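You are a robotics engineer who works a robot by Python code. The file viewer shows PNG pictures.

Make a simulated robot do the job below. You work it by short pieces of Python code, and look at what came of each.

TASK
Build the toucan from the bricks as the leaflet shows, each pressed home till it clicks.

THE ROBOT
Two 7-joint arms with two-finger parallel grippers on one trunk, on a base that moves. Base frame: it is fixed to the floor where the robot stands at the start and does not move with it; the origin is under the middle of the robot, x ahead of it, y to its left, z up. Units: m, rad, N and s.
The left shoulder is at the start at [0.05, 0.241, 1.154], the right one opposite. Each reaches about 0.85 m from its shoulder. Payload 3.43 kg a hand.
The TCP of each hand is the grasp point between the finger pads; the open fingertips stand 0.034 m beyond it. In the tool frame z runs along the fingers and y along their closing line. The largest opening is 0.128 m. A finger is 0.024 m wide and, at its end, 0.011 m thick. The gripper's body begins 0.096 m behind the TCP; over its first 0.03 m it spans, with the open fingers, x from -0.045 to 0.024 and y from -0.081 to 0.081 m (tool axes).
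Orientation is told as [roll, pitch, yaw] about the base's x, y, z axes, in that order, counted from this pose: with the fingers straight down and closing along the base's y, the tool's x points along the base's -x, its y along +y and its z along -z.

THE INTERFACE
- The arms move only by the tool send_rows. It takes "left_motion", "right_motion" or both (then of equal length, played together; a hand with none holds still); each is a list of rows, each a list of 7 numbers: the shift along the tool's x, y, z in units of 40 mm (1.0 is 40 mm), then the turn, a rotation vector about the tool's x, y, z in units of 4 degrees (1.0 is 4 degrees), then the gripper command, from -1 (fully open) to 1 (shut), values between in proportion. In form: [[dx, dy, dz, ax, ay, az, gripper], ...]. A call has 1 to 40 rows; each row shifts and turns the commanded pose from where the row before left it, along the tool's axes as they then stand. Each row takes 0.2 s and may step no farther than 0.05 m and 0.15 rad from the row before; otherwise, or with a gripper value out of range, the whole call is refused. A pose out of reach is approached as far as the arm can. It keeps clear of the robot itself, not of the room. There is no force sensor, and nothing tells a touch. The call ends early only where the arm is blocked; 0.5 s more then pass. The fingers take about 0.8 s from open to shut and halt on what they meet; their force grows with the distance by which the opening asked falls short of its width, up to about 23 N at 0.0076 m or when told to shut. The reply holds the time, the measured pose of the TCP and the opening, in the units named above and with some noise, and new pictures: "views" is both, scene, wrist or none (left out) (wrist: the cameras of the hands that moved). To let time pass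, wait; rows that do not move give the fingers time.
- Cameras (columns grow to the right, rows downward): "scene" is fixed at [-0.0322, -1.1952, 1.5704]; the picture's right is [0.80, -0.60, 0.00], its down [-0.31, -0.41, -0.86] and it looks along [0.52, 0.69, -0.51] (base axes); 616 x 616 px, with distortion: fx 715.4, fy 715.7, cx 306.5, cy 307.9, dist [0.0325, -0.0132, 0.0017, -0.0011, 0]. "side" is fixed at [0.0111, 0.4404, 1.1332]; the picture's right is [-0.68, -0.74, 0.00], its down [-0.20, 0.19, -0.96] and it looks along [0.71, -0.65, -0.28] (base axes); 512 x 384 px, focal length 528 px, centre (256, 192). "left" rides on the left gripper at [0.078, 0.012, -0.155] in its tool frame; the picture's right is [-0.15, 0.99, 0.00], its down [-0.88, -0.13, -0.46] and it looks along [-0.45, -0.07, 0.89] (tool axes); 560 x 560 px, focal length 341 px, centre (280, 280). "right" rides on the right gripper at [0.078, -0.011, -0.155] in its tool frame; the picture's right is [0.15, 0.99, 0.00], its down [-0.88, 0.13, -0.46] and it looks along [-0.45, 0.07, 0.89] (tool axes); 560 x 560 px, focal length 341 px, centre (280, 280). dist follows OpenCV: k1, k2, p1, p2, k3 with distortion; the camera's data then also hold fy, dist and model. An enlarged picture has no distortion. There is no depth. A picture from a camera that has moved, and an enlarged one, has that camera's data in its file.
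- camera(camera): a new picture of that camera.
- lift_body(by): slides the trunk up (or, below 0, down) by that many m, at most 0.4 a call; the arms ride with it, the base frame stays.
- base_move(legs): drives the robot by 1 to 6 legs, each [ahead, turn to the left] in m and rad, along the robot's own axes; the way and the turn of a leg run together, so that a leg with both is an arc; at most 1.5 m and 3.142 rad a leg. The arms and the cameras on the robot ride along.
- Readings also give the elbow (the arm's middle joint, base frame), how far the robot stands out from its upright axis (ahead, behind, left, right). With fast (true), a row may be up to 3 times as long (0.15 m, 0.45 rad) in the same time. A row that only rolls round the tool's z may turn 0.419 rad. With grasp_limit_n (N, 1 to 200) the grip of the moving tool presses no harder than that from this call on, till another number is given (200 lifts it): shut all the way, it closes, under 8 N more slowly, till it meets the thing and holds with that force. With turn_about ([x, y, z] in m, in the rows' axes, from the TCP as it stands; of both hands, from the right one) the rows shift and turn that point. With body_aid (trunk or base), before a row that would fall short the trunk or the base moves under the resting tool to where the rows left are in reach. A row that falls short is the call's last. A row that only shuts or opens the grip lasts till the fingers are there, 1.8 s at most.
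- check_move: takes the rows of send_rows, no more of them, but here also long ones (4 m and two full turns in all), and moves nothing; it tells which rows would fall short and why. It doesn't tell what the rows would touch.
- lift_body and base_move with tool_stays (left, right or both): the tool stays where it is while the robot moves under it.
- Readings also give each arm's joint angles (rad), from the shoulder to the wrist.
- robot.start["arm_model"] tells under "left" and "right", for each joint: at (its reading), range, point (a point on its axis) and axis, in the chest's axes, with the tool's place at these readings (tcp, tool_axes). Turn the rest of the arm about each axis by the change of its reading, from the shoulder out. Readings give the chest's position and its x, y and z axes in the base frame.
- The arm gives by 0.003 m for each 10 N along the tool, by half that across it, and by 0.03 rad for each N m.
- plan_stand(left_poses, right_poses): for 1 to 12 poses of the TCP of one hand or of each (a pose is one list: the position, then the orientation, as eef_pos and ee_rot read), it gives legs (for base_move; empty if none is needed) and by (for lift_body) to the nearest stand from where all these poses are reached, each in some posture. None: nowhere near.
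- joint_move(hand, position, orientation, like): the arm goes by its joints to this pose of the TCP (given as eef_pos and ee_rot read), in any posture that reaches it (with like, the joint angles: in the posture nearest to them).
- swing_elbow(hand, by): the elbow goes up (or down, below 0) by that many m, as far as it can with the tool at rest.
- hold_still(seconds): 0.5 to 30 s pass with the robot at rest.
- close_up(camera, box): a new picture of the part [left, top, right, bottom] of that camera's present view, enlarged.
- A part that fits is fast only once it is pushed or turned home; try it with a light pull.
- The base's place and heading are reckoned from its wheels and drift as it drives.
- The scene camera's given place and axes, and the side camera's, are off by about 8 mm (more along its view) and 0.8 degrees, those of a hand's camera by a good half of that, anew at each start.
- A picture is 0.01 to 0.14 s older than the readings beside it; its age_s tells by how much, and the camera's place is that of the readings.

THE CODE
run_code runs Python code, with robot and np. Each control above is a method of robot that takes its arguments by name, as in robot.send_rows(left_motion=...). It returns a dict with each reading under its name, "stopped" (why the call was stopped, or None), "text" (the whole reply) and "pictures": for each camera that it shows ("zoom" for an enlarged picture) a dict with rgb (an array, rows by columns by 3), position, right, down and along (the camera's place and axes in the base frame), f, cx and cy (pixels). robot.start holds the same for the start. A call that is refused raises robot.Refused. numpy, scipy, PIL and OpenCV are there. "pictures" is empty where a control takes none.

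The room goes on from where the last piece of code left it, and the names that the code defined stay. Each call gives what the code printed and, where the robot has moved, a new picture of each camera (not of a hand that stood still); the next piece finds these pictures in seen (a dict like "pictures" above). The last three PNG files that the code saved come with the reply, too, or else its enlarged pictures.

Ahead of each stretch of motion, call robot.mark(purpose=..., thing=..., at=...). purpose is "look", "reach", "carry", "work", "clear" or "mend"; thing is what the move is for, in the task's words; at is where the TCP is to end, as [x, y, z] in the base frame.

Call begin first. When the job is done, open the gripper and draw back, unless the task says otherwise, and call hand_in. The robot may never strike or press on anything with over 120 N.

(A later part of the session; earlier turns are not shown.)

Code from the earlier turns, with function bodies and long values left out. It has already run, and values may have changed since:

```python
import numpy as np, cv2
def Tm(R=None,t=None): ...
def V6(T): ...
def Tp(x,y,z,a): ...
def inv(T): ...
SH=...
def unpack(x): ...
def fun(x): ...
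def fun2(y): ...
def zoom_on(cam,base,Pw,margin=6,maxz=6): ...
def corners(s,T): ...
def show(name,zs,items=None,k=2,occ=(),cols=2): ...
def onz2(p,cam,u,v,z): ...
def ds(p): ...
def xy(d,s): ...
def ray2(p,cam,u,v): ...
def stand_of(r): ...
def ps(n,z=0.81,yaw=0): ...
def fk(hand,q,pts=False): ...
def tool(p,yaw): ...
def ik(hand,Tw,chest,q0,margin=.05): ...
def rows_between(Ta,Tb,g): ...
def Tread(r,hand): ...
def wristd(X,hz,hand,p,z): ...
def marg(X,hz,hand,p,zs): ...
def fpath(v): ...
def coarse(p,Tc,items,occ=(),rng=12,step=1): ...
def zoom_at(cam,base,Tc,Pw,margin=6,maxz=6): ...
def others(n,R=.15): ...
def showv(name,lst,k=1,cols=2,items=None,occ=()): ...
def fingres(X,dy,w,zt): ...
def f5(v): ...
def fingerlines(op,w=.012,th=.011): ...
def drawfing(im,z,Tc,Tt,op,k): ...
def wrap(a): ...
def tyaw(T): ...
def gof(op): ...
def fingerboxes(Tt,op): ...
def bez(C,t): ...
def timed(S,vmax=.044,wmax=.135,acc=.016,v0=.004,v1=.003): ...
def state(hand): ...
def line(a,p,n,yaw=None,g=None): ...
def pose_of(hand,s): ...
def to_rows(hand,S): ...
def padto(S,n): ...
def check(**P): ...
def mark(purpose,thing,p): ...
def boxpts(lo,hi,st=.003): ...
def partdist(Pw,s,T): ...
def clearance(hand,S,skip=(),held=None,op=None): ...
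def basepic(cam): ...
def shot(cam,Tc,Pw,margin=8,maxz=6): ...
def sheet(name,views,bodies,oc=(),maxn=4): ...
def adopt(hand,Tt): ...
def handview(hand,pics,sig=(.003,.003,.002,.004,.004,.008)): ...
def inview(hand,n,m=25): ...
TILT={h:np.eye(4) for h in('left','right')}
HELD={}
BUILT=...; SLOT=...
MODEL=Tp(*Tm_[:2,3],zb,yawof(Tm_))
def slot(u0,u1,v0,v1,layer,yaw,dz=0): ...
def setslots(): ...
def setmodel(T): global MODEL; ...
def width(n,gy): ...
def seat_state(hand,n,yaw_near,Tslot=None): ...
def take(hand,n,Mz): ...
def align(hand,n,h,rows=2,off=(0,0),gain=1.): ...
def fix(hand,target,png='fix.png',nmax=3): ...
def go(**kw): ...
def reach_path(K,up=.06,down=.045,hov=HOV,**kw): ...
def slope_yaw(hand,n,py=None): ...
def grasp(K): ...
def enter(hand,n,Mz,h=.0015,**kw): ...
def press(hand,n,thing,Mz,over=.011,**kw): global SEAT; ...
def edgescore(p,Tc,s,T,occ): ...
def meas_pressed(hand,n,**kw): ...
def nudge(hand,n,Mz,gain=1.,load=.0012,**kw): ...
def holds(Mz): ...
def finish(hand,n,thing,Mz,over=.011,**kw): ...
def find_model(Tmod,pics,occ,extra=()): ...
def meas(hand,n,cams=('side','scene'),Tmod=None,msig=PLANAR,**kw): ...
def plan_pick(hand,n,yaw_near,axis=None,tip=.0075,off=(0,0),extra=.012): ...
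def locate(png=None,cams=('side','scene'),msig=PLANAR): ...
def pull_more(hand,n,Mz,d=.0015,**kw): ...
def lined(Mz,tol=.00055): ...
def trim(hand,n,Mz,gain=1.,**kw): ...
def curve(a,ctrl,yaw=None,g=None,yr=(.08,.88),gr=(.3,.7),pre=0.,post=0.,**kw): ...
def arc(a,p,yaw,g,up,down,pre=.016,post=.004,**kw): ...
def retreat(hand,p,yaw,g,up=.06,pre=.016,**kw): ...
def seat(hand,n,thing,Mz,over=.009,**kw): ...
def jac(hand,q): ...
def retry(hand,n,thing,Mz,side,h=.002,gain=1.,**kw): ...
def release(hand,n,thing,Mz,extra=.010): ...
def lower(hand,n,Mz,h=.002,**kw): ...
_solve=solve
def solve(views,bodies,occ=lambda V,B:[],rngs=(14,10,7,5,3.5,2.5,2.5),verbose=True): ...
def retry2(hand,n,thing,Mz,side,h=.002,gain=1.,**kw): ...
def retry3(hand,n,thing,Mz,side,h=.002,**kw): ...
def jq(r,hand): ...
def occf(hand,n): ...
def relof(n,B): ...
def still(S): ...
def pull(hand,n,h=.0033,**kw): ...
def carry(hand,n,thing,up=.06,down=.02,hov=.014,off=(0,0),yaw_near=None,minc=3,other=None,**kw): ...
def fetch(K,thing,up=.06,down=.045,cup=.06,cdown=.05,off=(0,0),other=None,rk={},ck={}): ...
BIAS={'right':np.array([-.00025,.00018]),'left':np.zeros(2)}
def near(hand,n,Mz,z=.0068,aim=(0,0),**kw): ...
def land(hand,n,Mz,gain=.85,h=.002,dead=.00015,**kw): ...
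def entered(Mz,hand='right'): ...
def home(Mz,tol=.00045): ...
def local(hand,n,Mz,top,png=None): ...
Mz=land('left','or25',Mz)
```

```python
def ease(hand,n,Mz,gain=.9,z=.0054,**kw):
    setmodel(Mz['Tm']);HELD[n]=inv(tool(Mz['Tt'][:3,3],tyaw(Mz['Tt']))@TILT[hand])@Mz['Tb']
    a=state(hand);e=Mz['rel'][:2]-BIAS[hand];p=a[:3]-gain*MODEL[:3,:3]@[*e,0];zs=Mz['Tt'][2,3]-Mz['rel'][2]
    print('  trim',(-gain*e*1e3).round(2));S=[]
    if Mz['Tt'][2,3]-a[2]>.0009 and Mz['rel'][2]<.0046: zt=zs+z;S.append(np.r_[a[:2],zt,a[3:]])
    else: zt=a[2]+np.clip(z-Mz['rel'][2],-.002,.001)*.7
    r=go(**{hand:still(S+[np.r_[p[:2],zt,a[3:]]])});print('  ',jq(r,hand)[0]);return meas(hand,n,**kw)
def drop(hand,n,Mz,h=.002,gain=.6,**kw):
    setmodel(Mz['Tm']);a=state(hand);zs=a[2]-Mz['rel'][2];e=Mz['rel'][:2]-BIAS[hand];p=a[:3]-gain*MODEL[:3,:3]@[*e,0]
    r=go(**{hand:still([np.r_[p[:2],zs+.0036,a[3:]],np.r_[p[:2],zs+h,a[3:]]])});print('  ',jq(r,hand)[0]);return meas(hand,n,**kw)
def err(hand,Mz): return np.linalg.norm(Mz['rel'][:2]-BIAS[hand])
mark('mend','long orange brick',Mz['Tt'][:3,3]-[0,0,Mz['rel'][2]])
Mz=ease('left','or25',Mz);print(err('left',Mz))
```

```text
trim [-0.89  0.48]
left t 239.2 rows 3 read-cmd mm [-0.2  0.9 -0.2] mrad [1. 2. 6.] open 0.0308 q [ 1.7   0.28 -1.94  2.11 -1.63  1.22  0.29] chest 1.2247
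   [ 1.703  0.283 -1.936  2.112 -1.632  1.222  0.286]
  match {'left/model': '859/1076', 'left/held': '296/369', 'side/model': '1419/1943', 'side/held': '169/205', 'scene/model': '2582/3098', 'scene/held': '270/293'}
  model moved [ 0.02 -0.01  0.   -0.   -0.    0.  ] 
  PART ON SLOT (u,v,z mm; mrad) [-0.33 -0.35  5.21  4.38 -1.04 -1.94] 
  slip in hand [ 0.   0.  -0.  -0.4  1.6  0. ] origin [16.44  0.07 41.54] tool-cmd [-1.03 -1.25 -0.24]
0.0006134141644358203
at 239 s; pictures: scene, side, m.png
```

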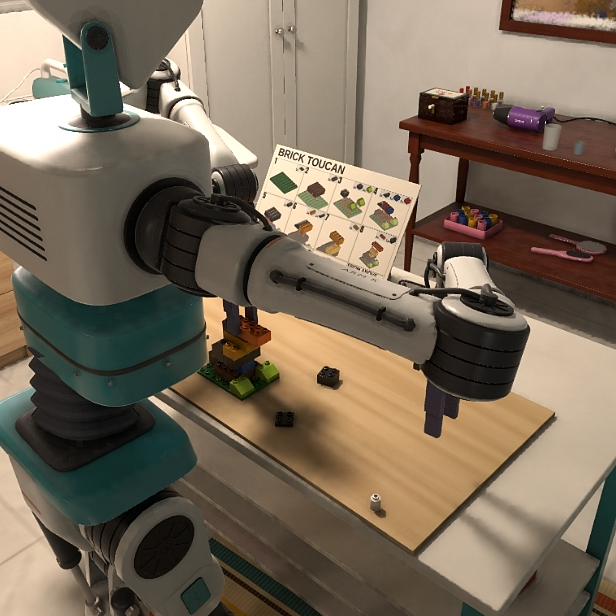

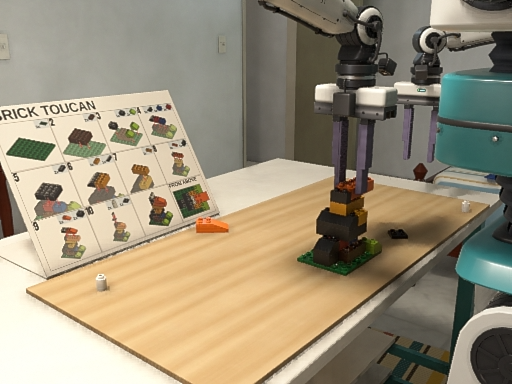

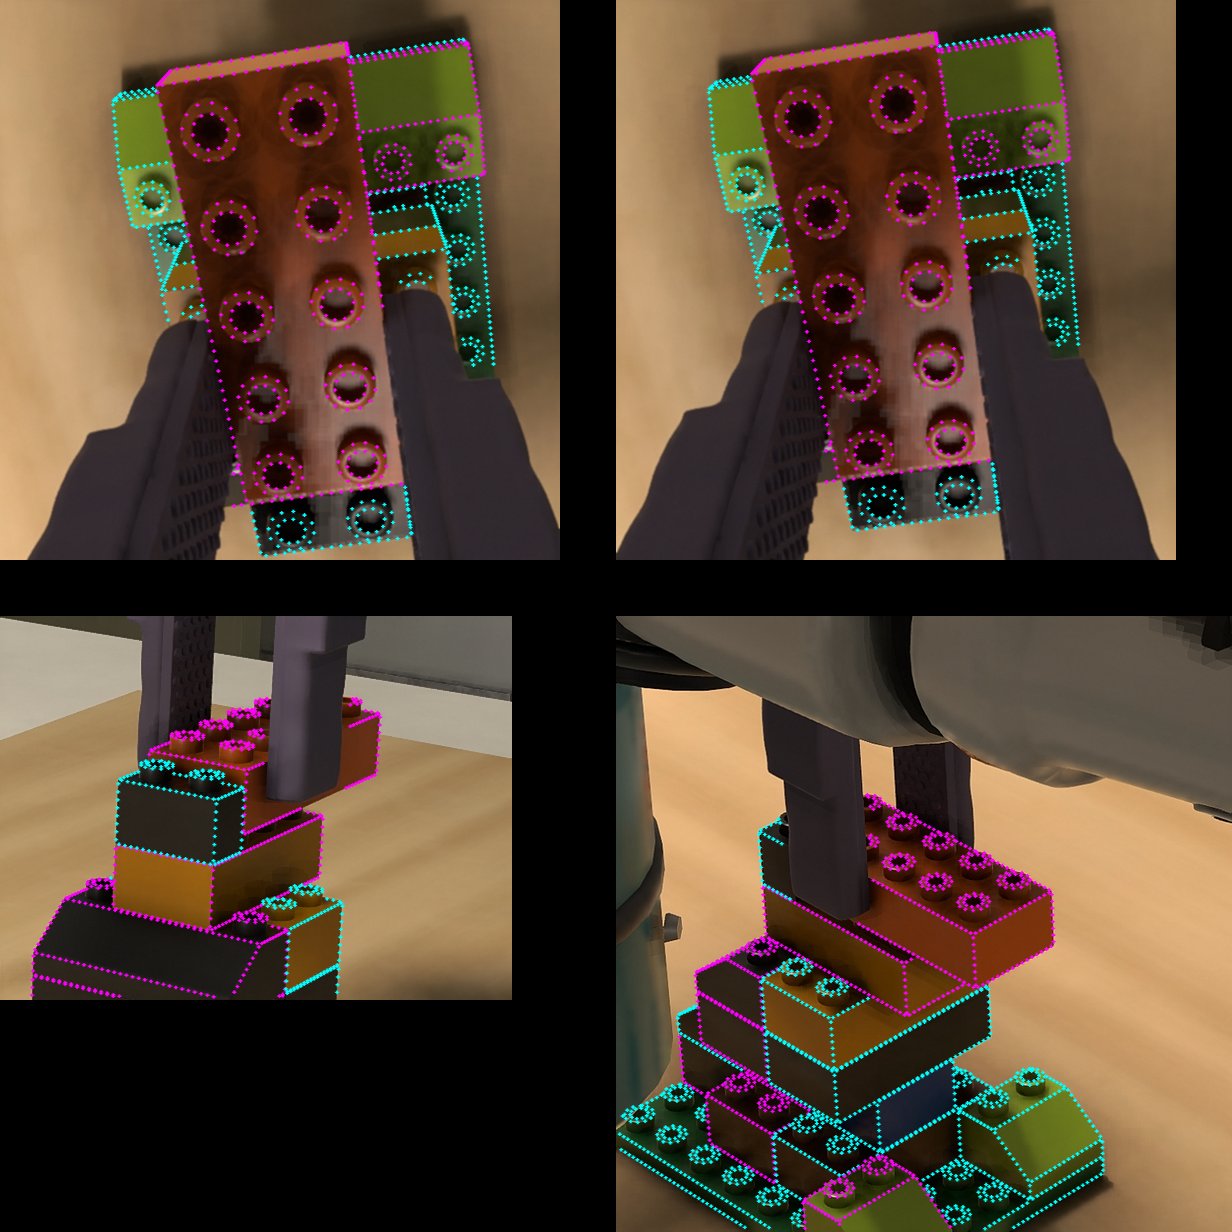

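```python
Mz=drop('left','or25',Mz,gain=.6);print(entered(Mz,'left'))
if entered(Mz,'left'): Mz,ok=finish('left','or25','long orange brick',Mz,.010);print(ok)
```

```text
left t 239.9 rows 3 read-cmd mm [ 0.   0.4 -1.5] mrad [-1. -0.  6.] open 0.0308 q [ 1.7   0.28 -1.94  2.1  -1.63  1.22  0.28] chest 1.2249
   [ 1.7    0.281 -1.939  2.105 -1.634  1.222  0.281]
  match {'left/model': '900/1123', 'left/held': '291/369', 'side/model': '1443/1965', 'side/held': '173/201', 'scene/model': '2566/3072', 'scene/held': '274/293'}
  model moved [-0.76  0.36  0.   -0.   -0.   -3.18] 
  PART ON SLOT (u,v,z mm; mrad) [ 0.03  0.1   3.44  3.61 -0.4   0.15] 
  slip in hand [ 0.   0.   0.  -0.7  2.3  0.5] origin [16.45  0.08 41.57] tool-cmd [-0.72 -0.65  1.25]
True
  (resting on the studs)
  tool-cmd [-0.72 -0.65  1.25]
left t 240.9 rows 4 read-cmd mm [-0.5 -0.3 -9.7] mrad [ 3. -4.  4.] open 0.0308 q [ 1.69  0.27 -1.94  2.1  -1.64  1.22  0.28] chest 1.2249
  match {'left/model': '889/1137', 'left/held': '284/369', 'side/model': '1457/2001', 'side/held': '147/182', 'scene/model': '2558/3072', 'scene/held': '266/293'}
  model moved [ 0.14  0.08  0.   -0.    0.   -0.16] 
  PART ON SLOT (u,v,z mm; mrad) [ 0.13  0.25 -0.1   3.27  4.57 -0.84] 
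  slip in hand [ 0.1 -0.1 -0.  -1.8 -1.6  1.1] origin [16.38  0.06 41.6 ] tool-cmd [-0.48 -0.99  9.95]
left t 242.0 rows 4 read-cmd mm [-0.5  0.1  0.3] mrad [1. 2. 4.] open 0.0308 q [ 1.7   0.28 -1.94  2.1  -1.64  1.22  0.28] chest 1.2252
  match {'left/model': '931/1119', 'left/held': '283/369', 'side/model': '1502/1987', 'side/held': '149/182', 'scene/model': '2603/3095', 'scene/held': '273/293'}
  model moved [ 0.68 -0.31  2.7  -5.54 -0.88 -1.22] 
  PART ON SLOT (u,v,z mm; mrad) [ 0.09  0.08 -0.03  5.51  1.94 -1.69] 
  slip in hand [ 0.  -0.1 -0.2 -2.3 -2.   2. ] origin [16.34  0.09 41.44] tool-cmd [-0.2  -0.75 -0.77]
HOLDS
True
at 242 s; pictures: scene, side, m.png
```

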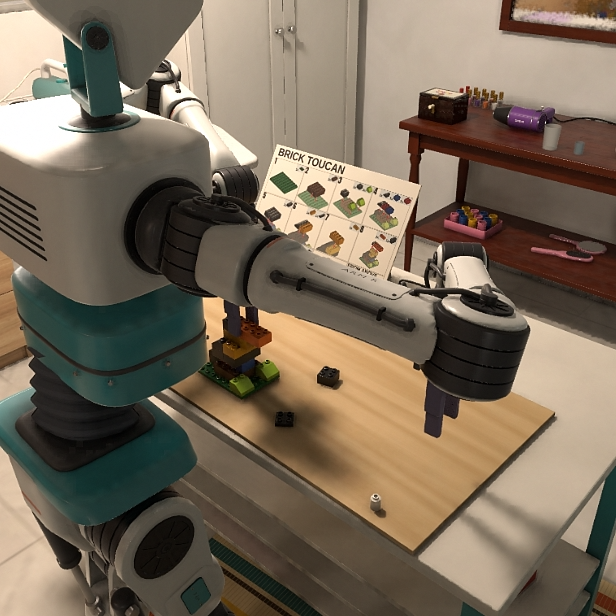

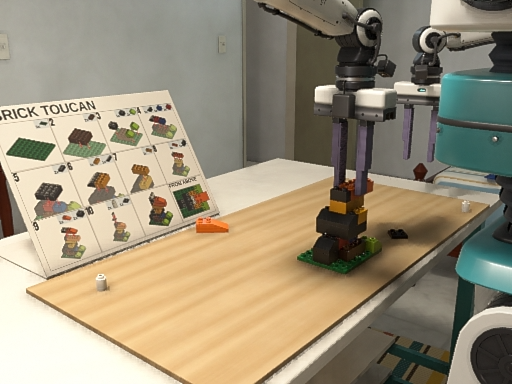

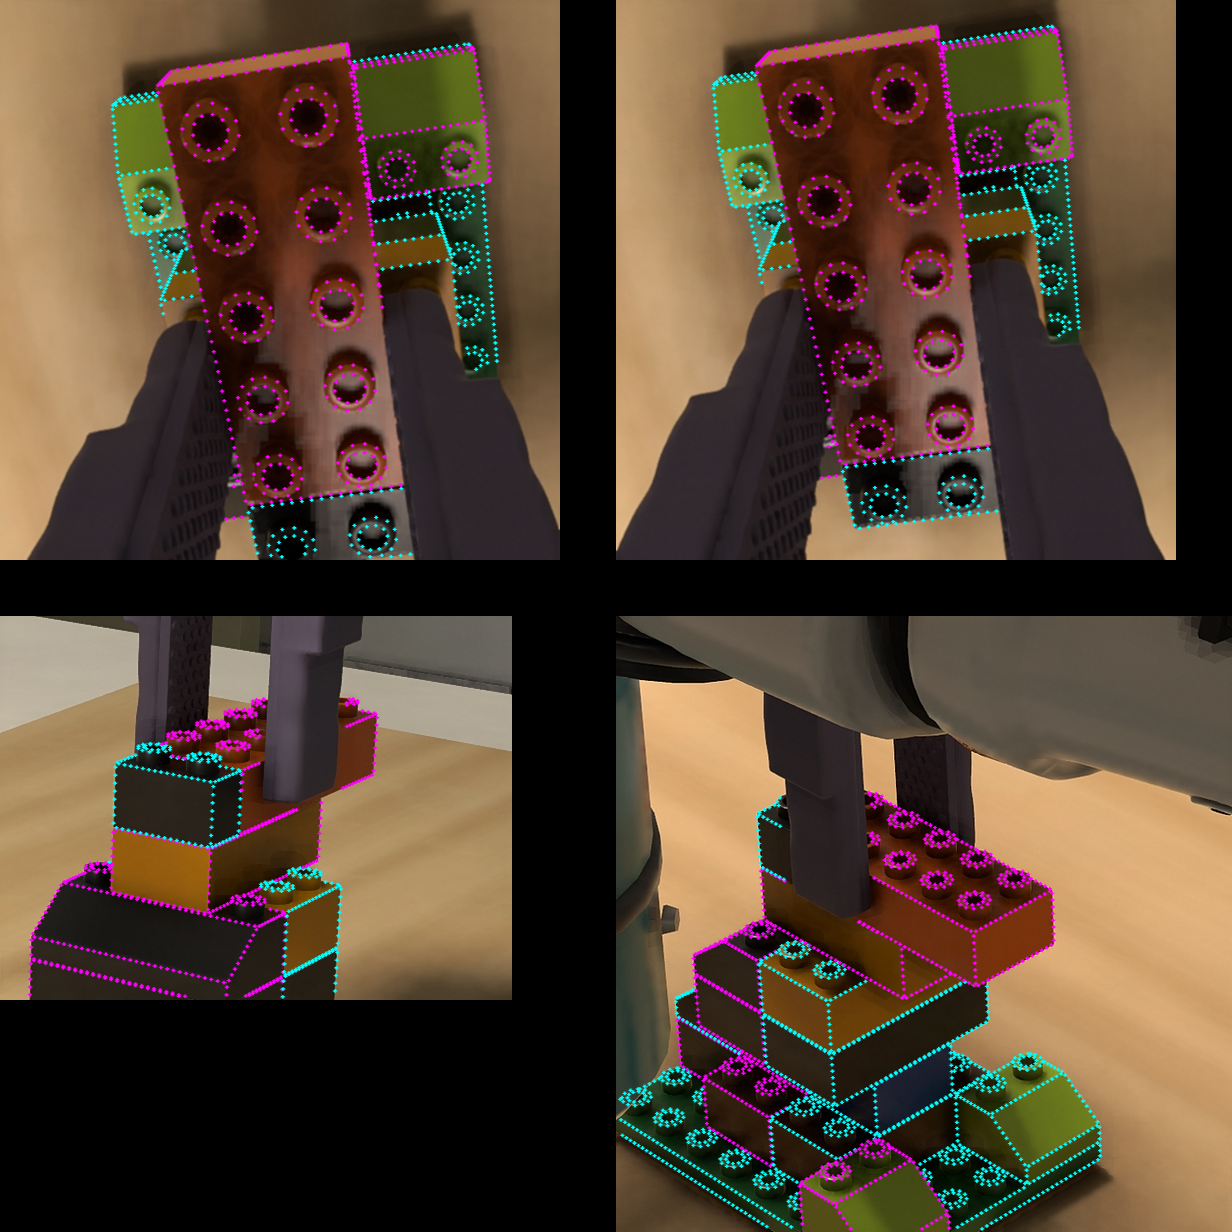

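```python
release('left','or25','long orange brick',Mz)
K=plan_pick('left','bk22b',100,None,tip=.008);print(K,np.degrees(K['yaw']))
S=reach_path(K,up=.04,down=.07);print(check(left=S))
from PIL import Image
ims=[robot.close_up(camera='side',box=b)['pictures']['zoom']['rgb'] for b in ([40,205,125,269],[90,195,175,259],[135,170,225,237],[145,135,230,199])]
Image.fromarray(np.vstack([np.hstack([ims[0][:380,:500],ims[1][:380,:500]]),np.hstack([ims[2][:380,:500],ims[3][:380,:500]])])).resize((1400,1064),Image.LANCZOS).save('leaf.png')
```

```text
located: moved [ 1.64 -0.23  0.   -0.    0.   -0.26] at [ 0.5    -0.3199] [[1490, 1955], [1639, 1903]]
{'n': 'bk22b', 'hand': 'left', 'p': array([ 0.6649, -0.3603,  0.8134]), 'yaw': np.float64(2.0127718086016526), 'g': 0.32222772269880007, 'w': np.float64(0.03137742574727679)} 115.32332975578822
left bk22b 9 turn 17 path {'or25': (0.0, 3), 'yelb': (8.1, 0), 'bk12': (10.2, 0), 'bk22b': (12.0, 9)}
   at grasp {'bk22b': (6.3, 0)}
every row is in reach
at 243 s; pictures: scene, left, side, leaf.png
```

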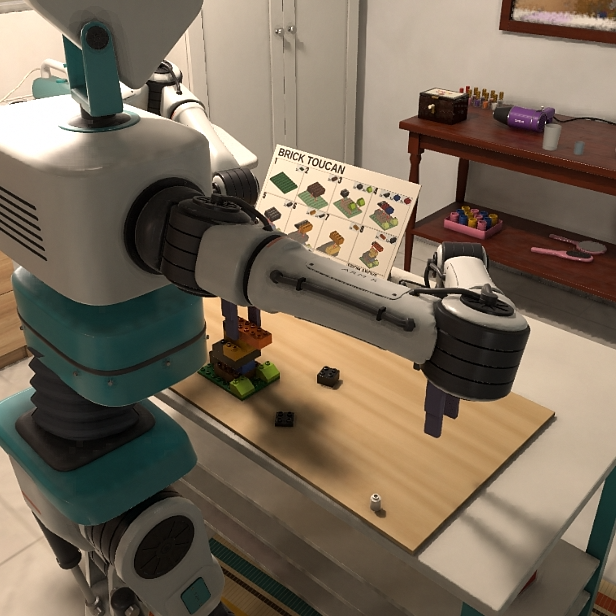

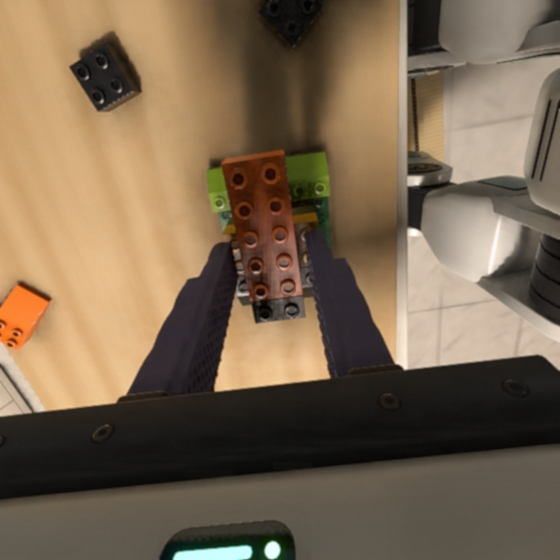

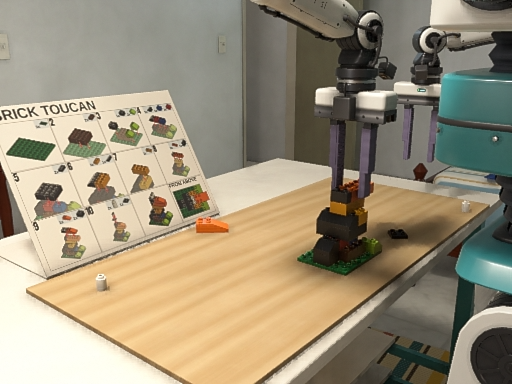

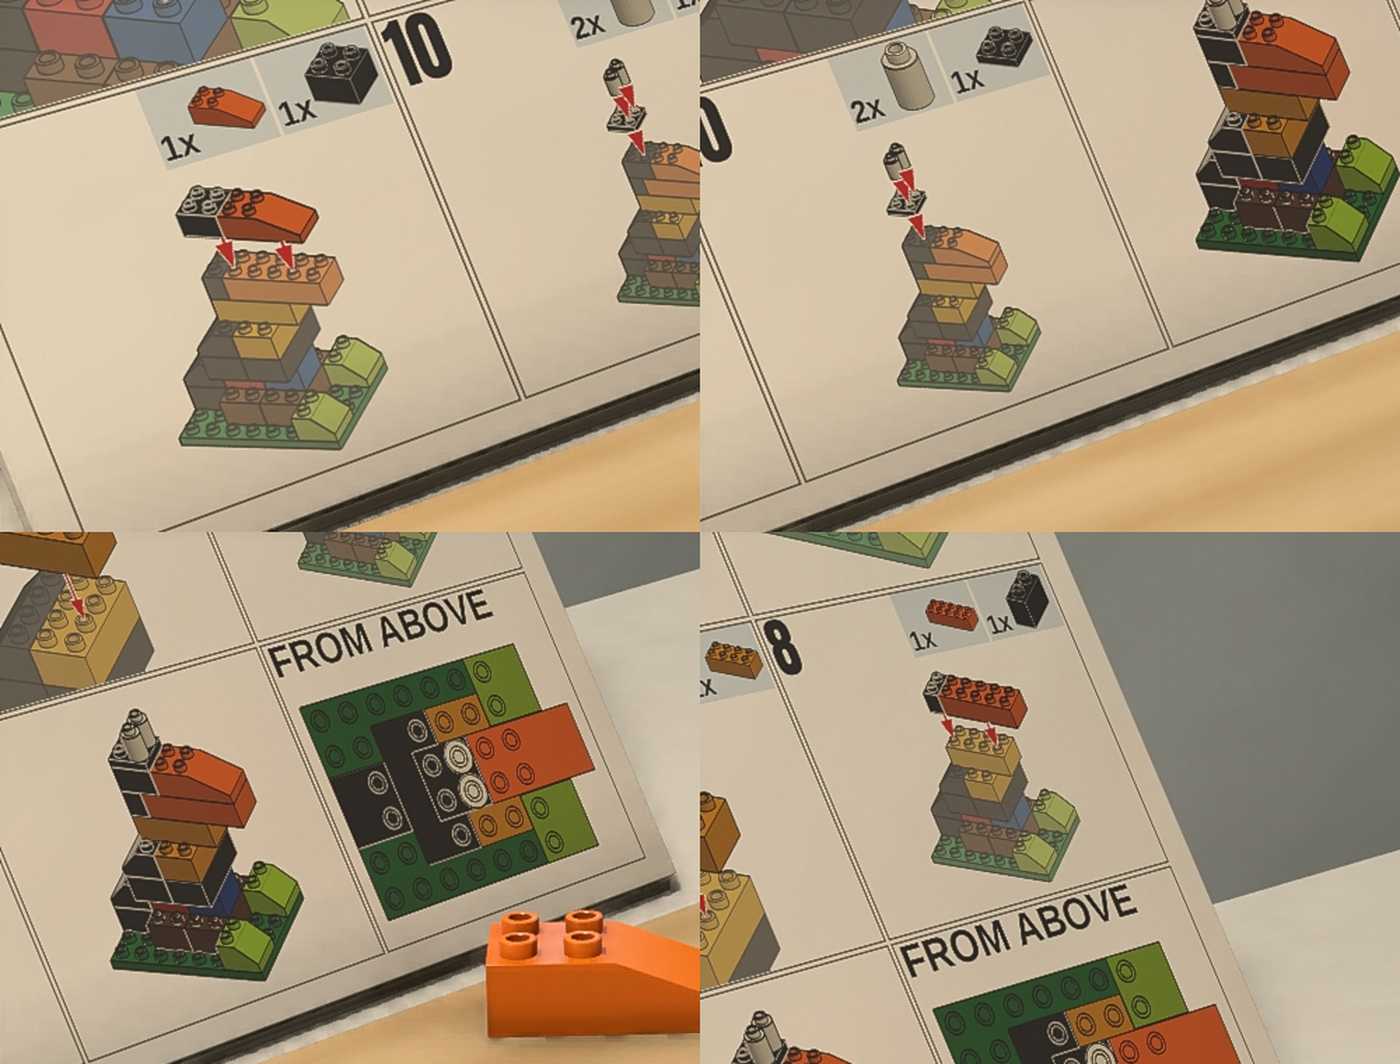

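```python
for up,down in((.06,.09),(.07,.11),(.05,.13)):
    S=reach_path(K,up=up,down=down);print(check(left=S));print((np.c_[(inv(MODEL)@np.c_[S[:,:3],np.ones(len(S))].T).T[:,:3]*1e3]).round(0).tolist())
```

```text
left bk22b 9 turn 17 path {'or25': (4.4, 0), 'yelb': (8.1, 0), 'bk12': (10.2, 0), 'bk22b': (12.0, 9)}
   at grasp {'bk22b': (6.3, 0)}
every row is in reach
[[21.0, 1.0, 155.0], [27.0, 6.0, 179.0], [57.0, 33.0, 178.0], [87.0, 60.0, 163.0], [113.0, 84.0, 141.0], [130.0, 99.0, 114.0], [135.0, 104.0, 89.0], [135.0, 104.0, 73.0], [135.0, 104.0, 65.0]]
left bk22b 10 turn 17 path {'or25': (4.4, 0), 'yelb': (8.1, 0), 'bk12': (10.2, 0), 'bk22b': (12.0, 10)}
   at grasp {'bk22b': (6.3, 0)}
every row is in reach
[[21.0, 1.0, 154.0], [23.0, 3.0, 178.0], [47.0, 24.0, 190.0], [76.0, 51.0, 182.0], [103.0, 75.0, 164.0], [124.0, 94.0, 138.0], [133.0, 102.0, 110.0], [135.0, 104.0, 87.0], [135.0, 104.0, 72.0], [135.0, 104.0, 65.0]]
left bk22b 10 turn 17 path {'or25': (4.4, 0), 'yelb': (8.1, 0), 'bk12': (10.2, 0), 'bk22b': (12.0, 10)}
   at grasp {'bk22b': (6.3, 0)}
every row is in reach
[[21.0, 1.0, 154.0], [26.0, 5.0, 176.0], [52.0, 28.0, 184.0], [81.0, 55.0, 180.0], [109.0, 80.0, 165.0], [128.0, 97.0, 138.0], [134.0, 103.0, 109.0], [135.0, 104.0, 86.0], [135.0, 104.0, 72.0], [135.0, 104.0, 65.0]]
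at 243 s; pictures: scene, side
```

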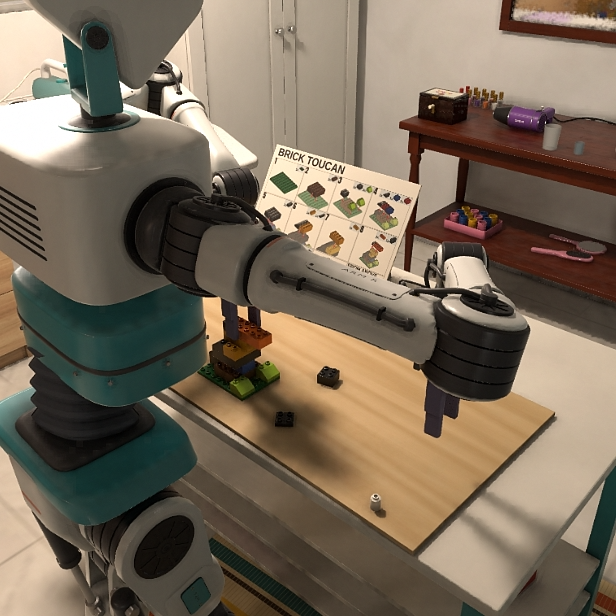

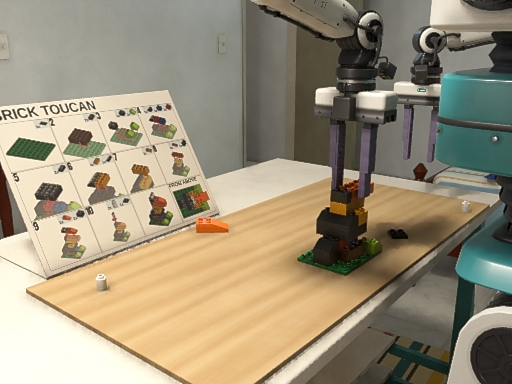

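```python
Mz=fetch(K,'black 2x2 brick for the head',up=.07,down=.11,cup=.17,cdown=.03,off=(0,0))
```

```text
left bk22b 10 turn 17 path {'or25': (4.4, 0), 'yelb': (8.1, 0), 'bk12': (10.2, 0), 'bk22b': (12.0, 10)}
   at grasp {'bk22b': (6.3, 0)}
left t 246.0 rows 11 read-cmd mm [ 1.5 -2.3 -3.2] mrad [-0. -2. -2.] open 0.0439 q [ 1.48 -0.1  -1.96  1.31 -1.57  1.18  0.2 ] chest 1.2238
  match {'left/bk22b': '109/193', 'left/bkpl': '146/193'}
  tool seen-cmd mm [ 1.32 -1.22 -1.87] mrad [-1.6 -0.6 -4.1]
left t 247.9 rows 1 read-cmd mm [-1.5  0.2  1.7] mrad [ 3. -2.  7.] open 0.0305 q [ 1.42 -0.11 -2.    1.27 -1.6   1.14  0.19] chest 1.2238
13 every row is in reach {'or25': (9.8, 12), 'bk12': (9.8, 12)} turn -17
left t 250.7 rows 13 read-cmd mm [-0.6  0.8  2.1] mrad [ 4. -1. -0.] open 0.0305 q [ 1.76  0.37 -1.9   2.19 -1.58  1.26  0.26] chest 1.223
  match {'left/model': '895/1186', 'left/held': '107/164', 'side/model': '1580/2044', 'side/held': '111/128', 'scene/model': '2669/3188', 'scene/held': '50/123'}
  model moved [-0.06  0.05  0.   -0.    0.    0.25] 
  PART ON SLOT (u,v,z mm; mrad) [  0.42  -1.03  14.85   1.97   2.76 -10.07] 
  slip in hand [ 0.6  0.1 -3.3 -0.2 -1.8 11.5] origin [ 0.49  0.11 38.68] tool-cmd [-0.96 -0.04 -2.47]
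at 251 s; pictures: scene, left, side, fix.png, m.png
```

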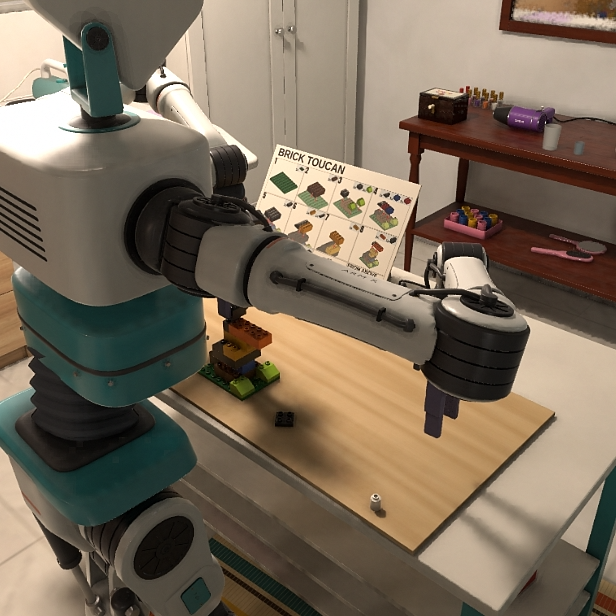

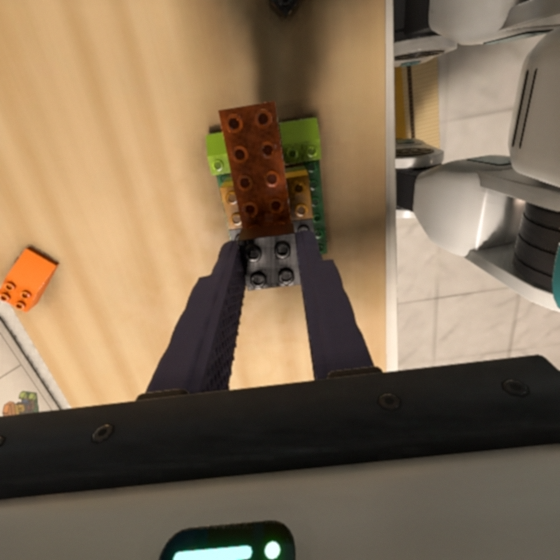

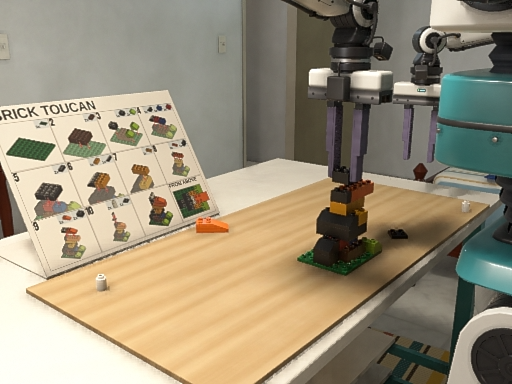

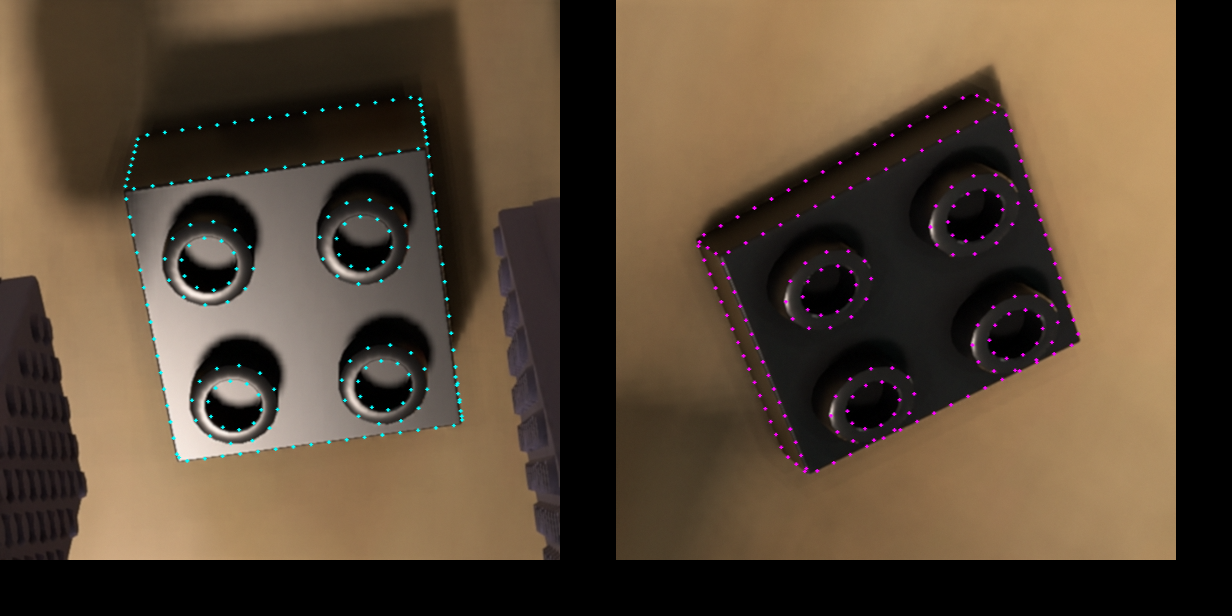

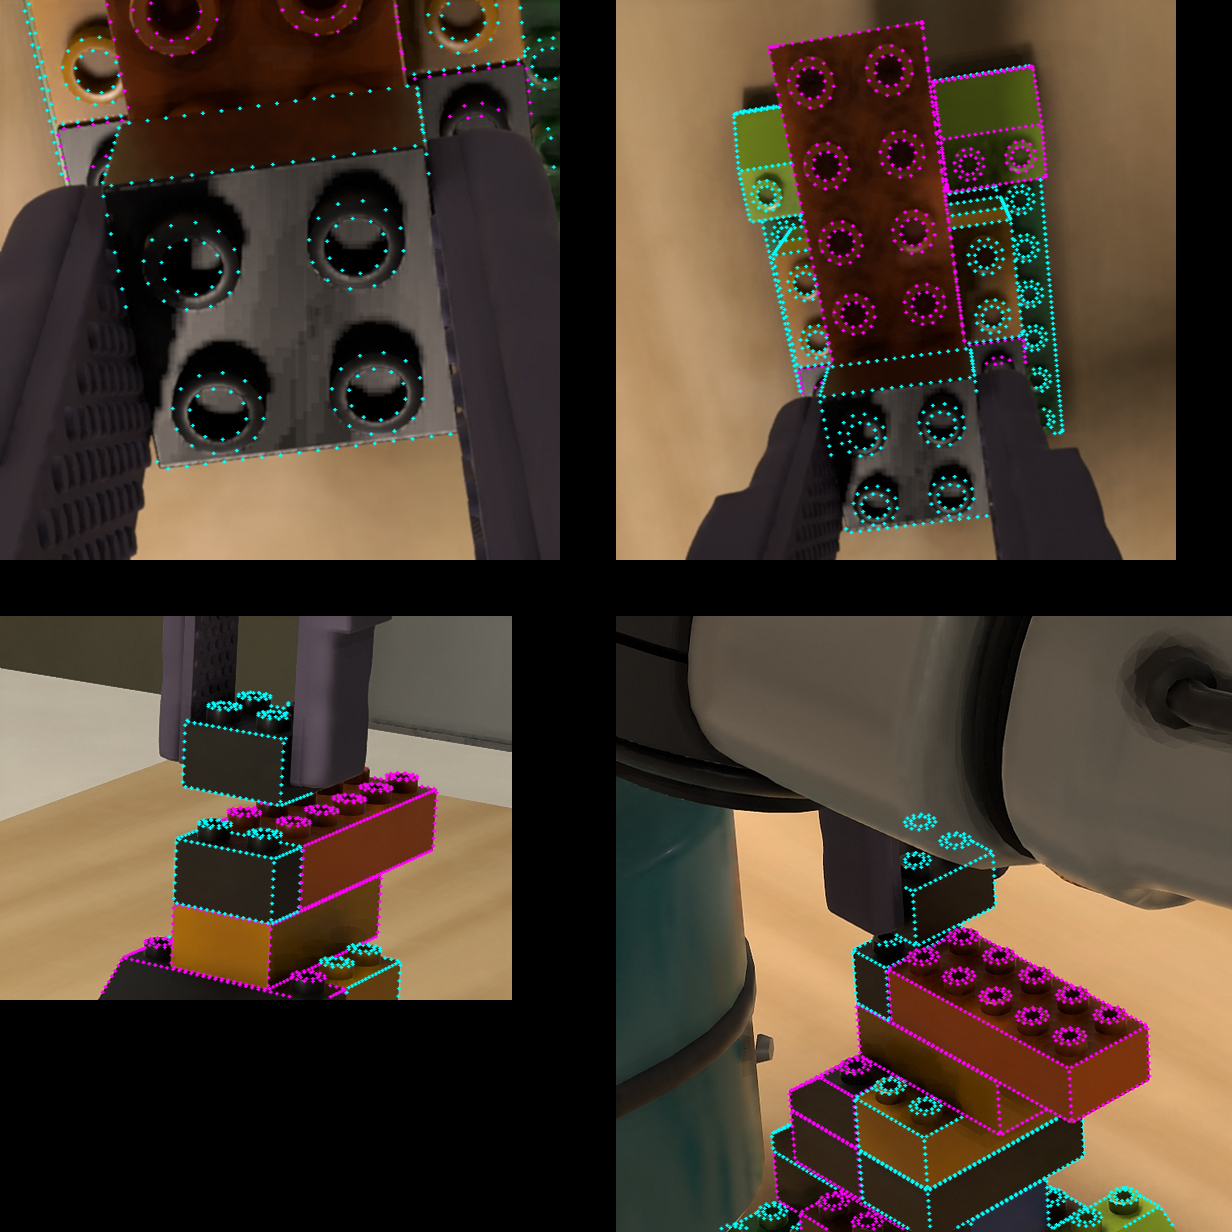

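```python
Mz=near('left','bk22b',Mz,z=.0056);r=local('left','bk22b',Mz,['or25','bk12']);print(err('left',Mz))
```

```text
tool seen-cmd mm [-0.1   0.95  2.47] mrad [ 2.2 -0.9 -1.7]
left t 251.5 rows 3 read-cmd mm [-0.9 -0.9 -0.6] mrad [5. 1. 4.] open 0.0305 q [ 1.74  0.37 -1.92  2.18 -1.6   1.25  0.27] chest 1.223
   [ 1.745  0.37  -1.918  2.18  -1.6    1.246  0.269]
  match {'left/model': '851/1117', 'left/held': '106/166', 'side/model': '1497/1950', 'side/held': '107/129', 'scene/model': '2657/3161', 'scene/held': '76/123'}
  model moved [-0.01  0.    0.   -0.    0.   -0.09] 
  PART ON SLOT (u,v,z mm; mrad) [-0.62  0.51  5.93  4.23  2.86 -2.27] 
  slip in hand [ 0.   0.1 -0.   0.7  0.6  1.7] origin [ 0.5   0.11 38.66] tool-cmd [0.26 0.7  0.31]
  top vs model [ 0.16  0.09  0.15 -2.27  3.06  0.85]  part on top [-0.74  0.5   5.78  6.57  0.15 -2.01] {'left': '255/355', 'side': '218/247', 'scene': '665/733'}
0.0007072919618285039
at 252 s; pictures: scene, left, side, m.png
```

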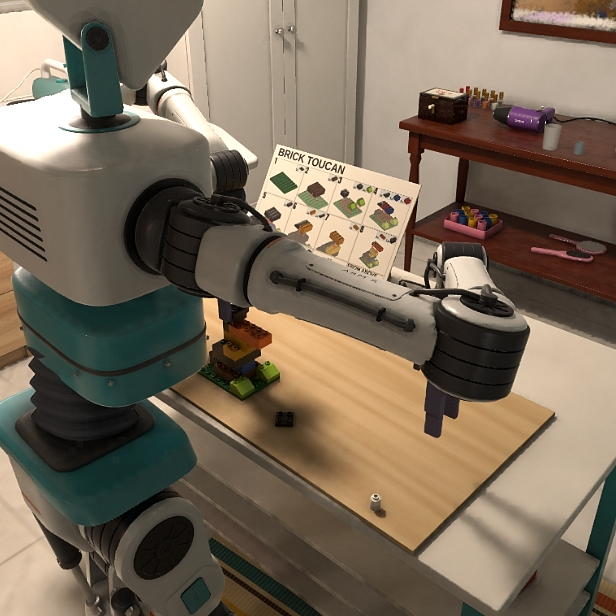

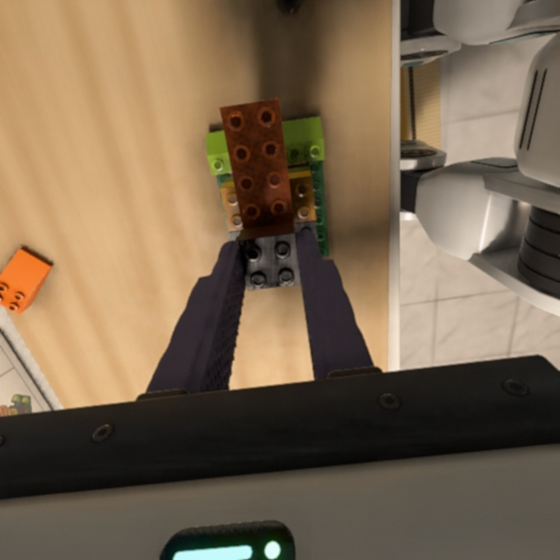

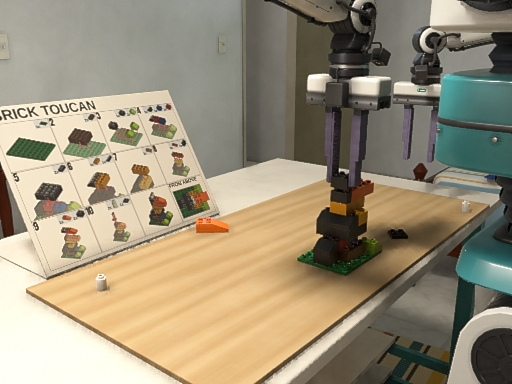

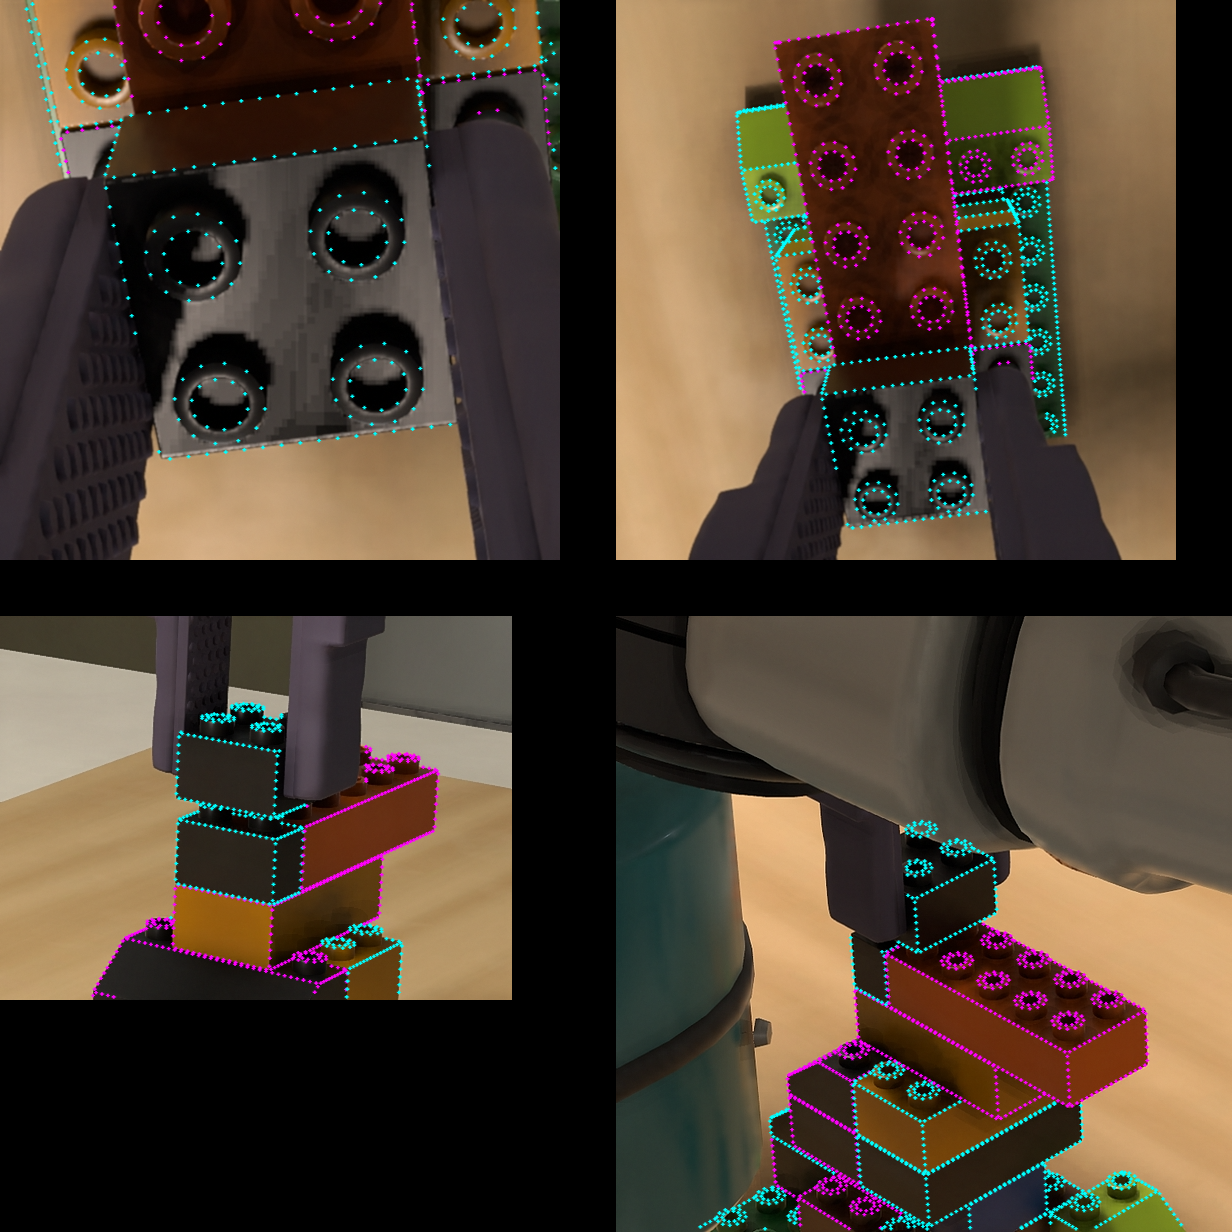

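```python
BIAS['left']=np.array([0.0001,.00012])
Mz=drop('left','bk22b',Mz,gain=.65);print(entered(Mz,'left'))
if entered(Mz,'left'): Mz,ok=finish('left','bk22b','black 2x2 brick for the head',Mz,.009);print(ok)
```

```text
left t 252.2 rows 3 read-cmd mm [-0.7 -1.1 -2.1] mrad [5. 1. 4.] open 0.0304 q [ 1.74  0.37 -1.92  2.18 -1.61  1.24  0.27] chest 1.2232
   [ 1.74   0.367 -1.923  2.176 -1.609  1.243  0.271]
  match {'left/model': '826/1109', 'left/held': '98/165', 'side/model': '1479/1937', 'side/held': '102/130', 'scene/model': '2678/3190', 'scene/held': '94/123'}
  model moved [-0.29  0.07  0.   -0.    0.   -0.88] 
  PART ON SLOT (u,v,z mm; mrad) [ 0.26  0.12  3.43  3.44  0.99 -5.37] 
  slip in hand [-0.1  0.1 -0.  -0.9  1.9  5.2] origin [ 0.48  0.19 38.64] tool-cmd [0.27 0.57 1.73]
True
  (resting on the studs)
  tool-cmd [0.27 0.57 1.73]
left t 253.4 rows 4 read-cmd mm [-1.3  0.3 -9.5] mrad [ 6. -1.  6.] open 0.0304 q [ 1.73  0.36 -1.93  2.17 -1.62  1.24  0.27] chest 1.2237
  match {'left/model': '825/1119', 'left/held': '94/165', 'side/model': '1493/1942', 'side/held': '101/129', 'scene/model': '2634/3220', 'scene/held': '103/116'}
  model moved [ 0.1  -0.02 -0.   -0.    0.   -0.3 ] 
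  PART ON SLOT (u,v,z mm; mrad) [ 0.29  0.16  0.12  5.93  2.76 -6.72] 
  slip in hand [-0.  -0.  -0.  -2.   0.1 -0.5] origin [ 0.45  0.17 38.62] tool-cmd [0.22 0.34 9.1 ]
left t 254.5 rows 4 read-cmd mm [-2.6 -1.   0.9] mrad [3. 1. 4.] open 0.0304 q [ 1.74  0.37 -1.92  2.18 -1.61  1.25  0.27] chest 1.223
  match {'left/model': '875/1152', 'left/held': '94/167', 'side/model': '1471/1941', 'side/held': '90/130', 'scene/model': '2790/3255', 'scene/held': '96/119'}
  model moved [-0.22 -0.49  1.9  -3.8  -0.42  3.87] 
  PART ON SLOT (u,v,z mm; mrad) [ 0.22  0.02  0.15  5.51  1.69 -4.41] 
  slip in hand [-0.2  0.   0.1 -2.2  1.3 -3.1] origin [ 0.36  0.21 38.73] tool-cmd [ 0.61  0.49 -1.16]
HOLDS
True
at 255 s; pictures: scene, left, side, m.png
```

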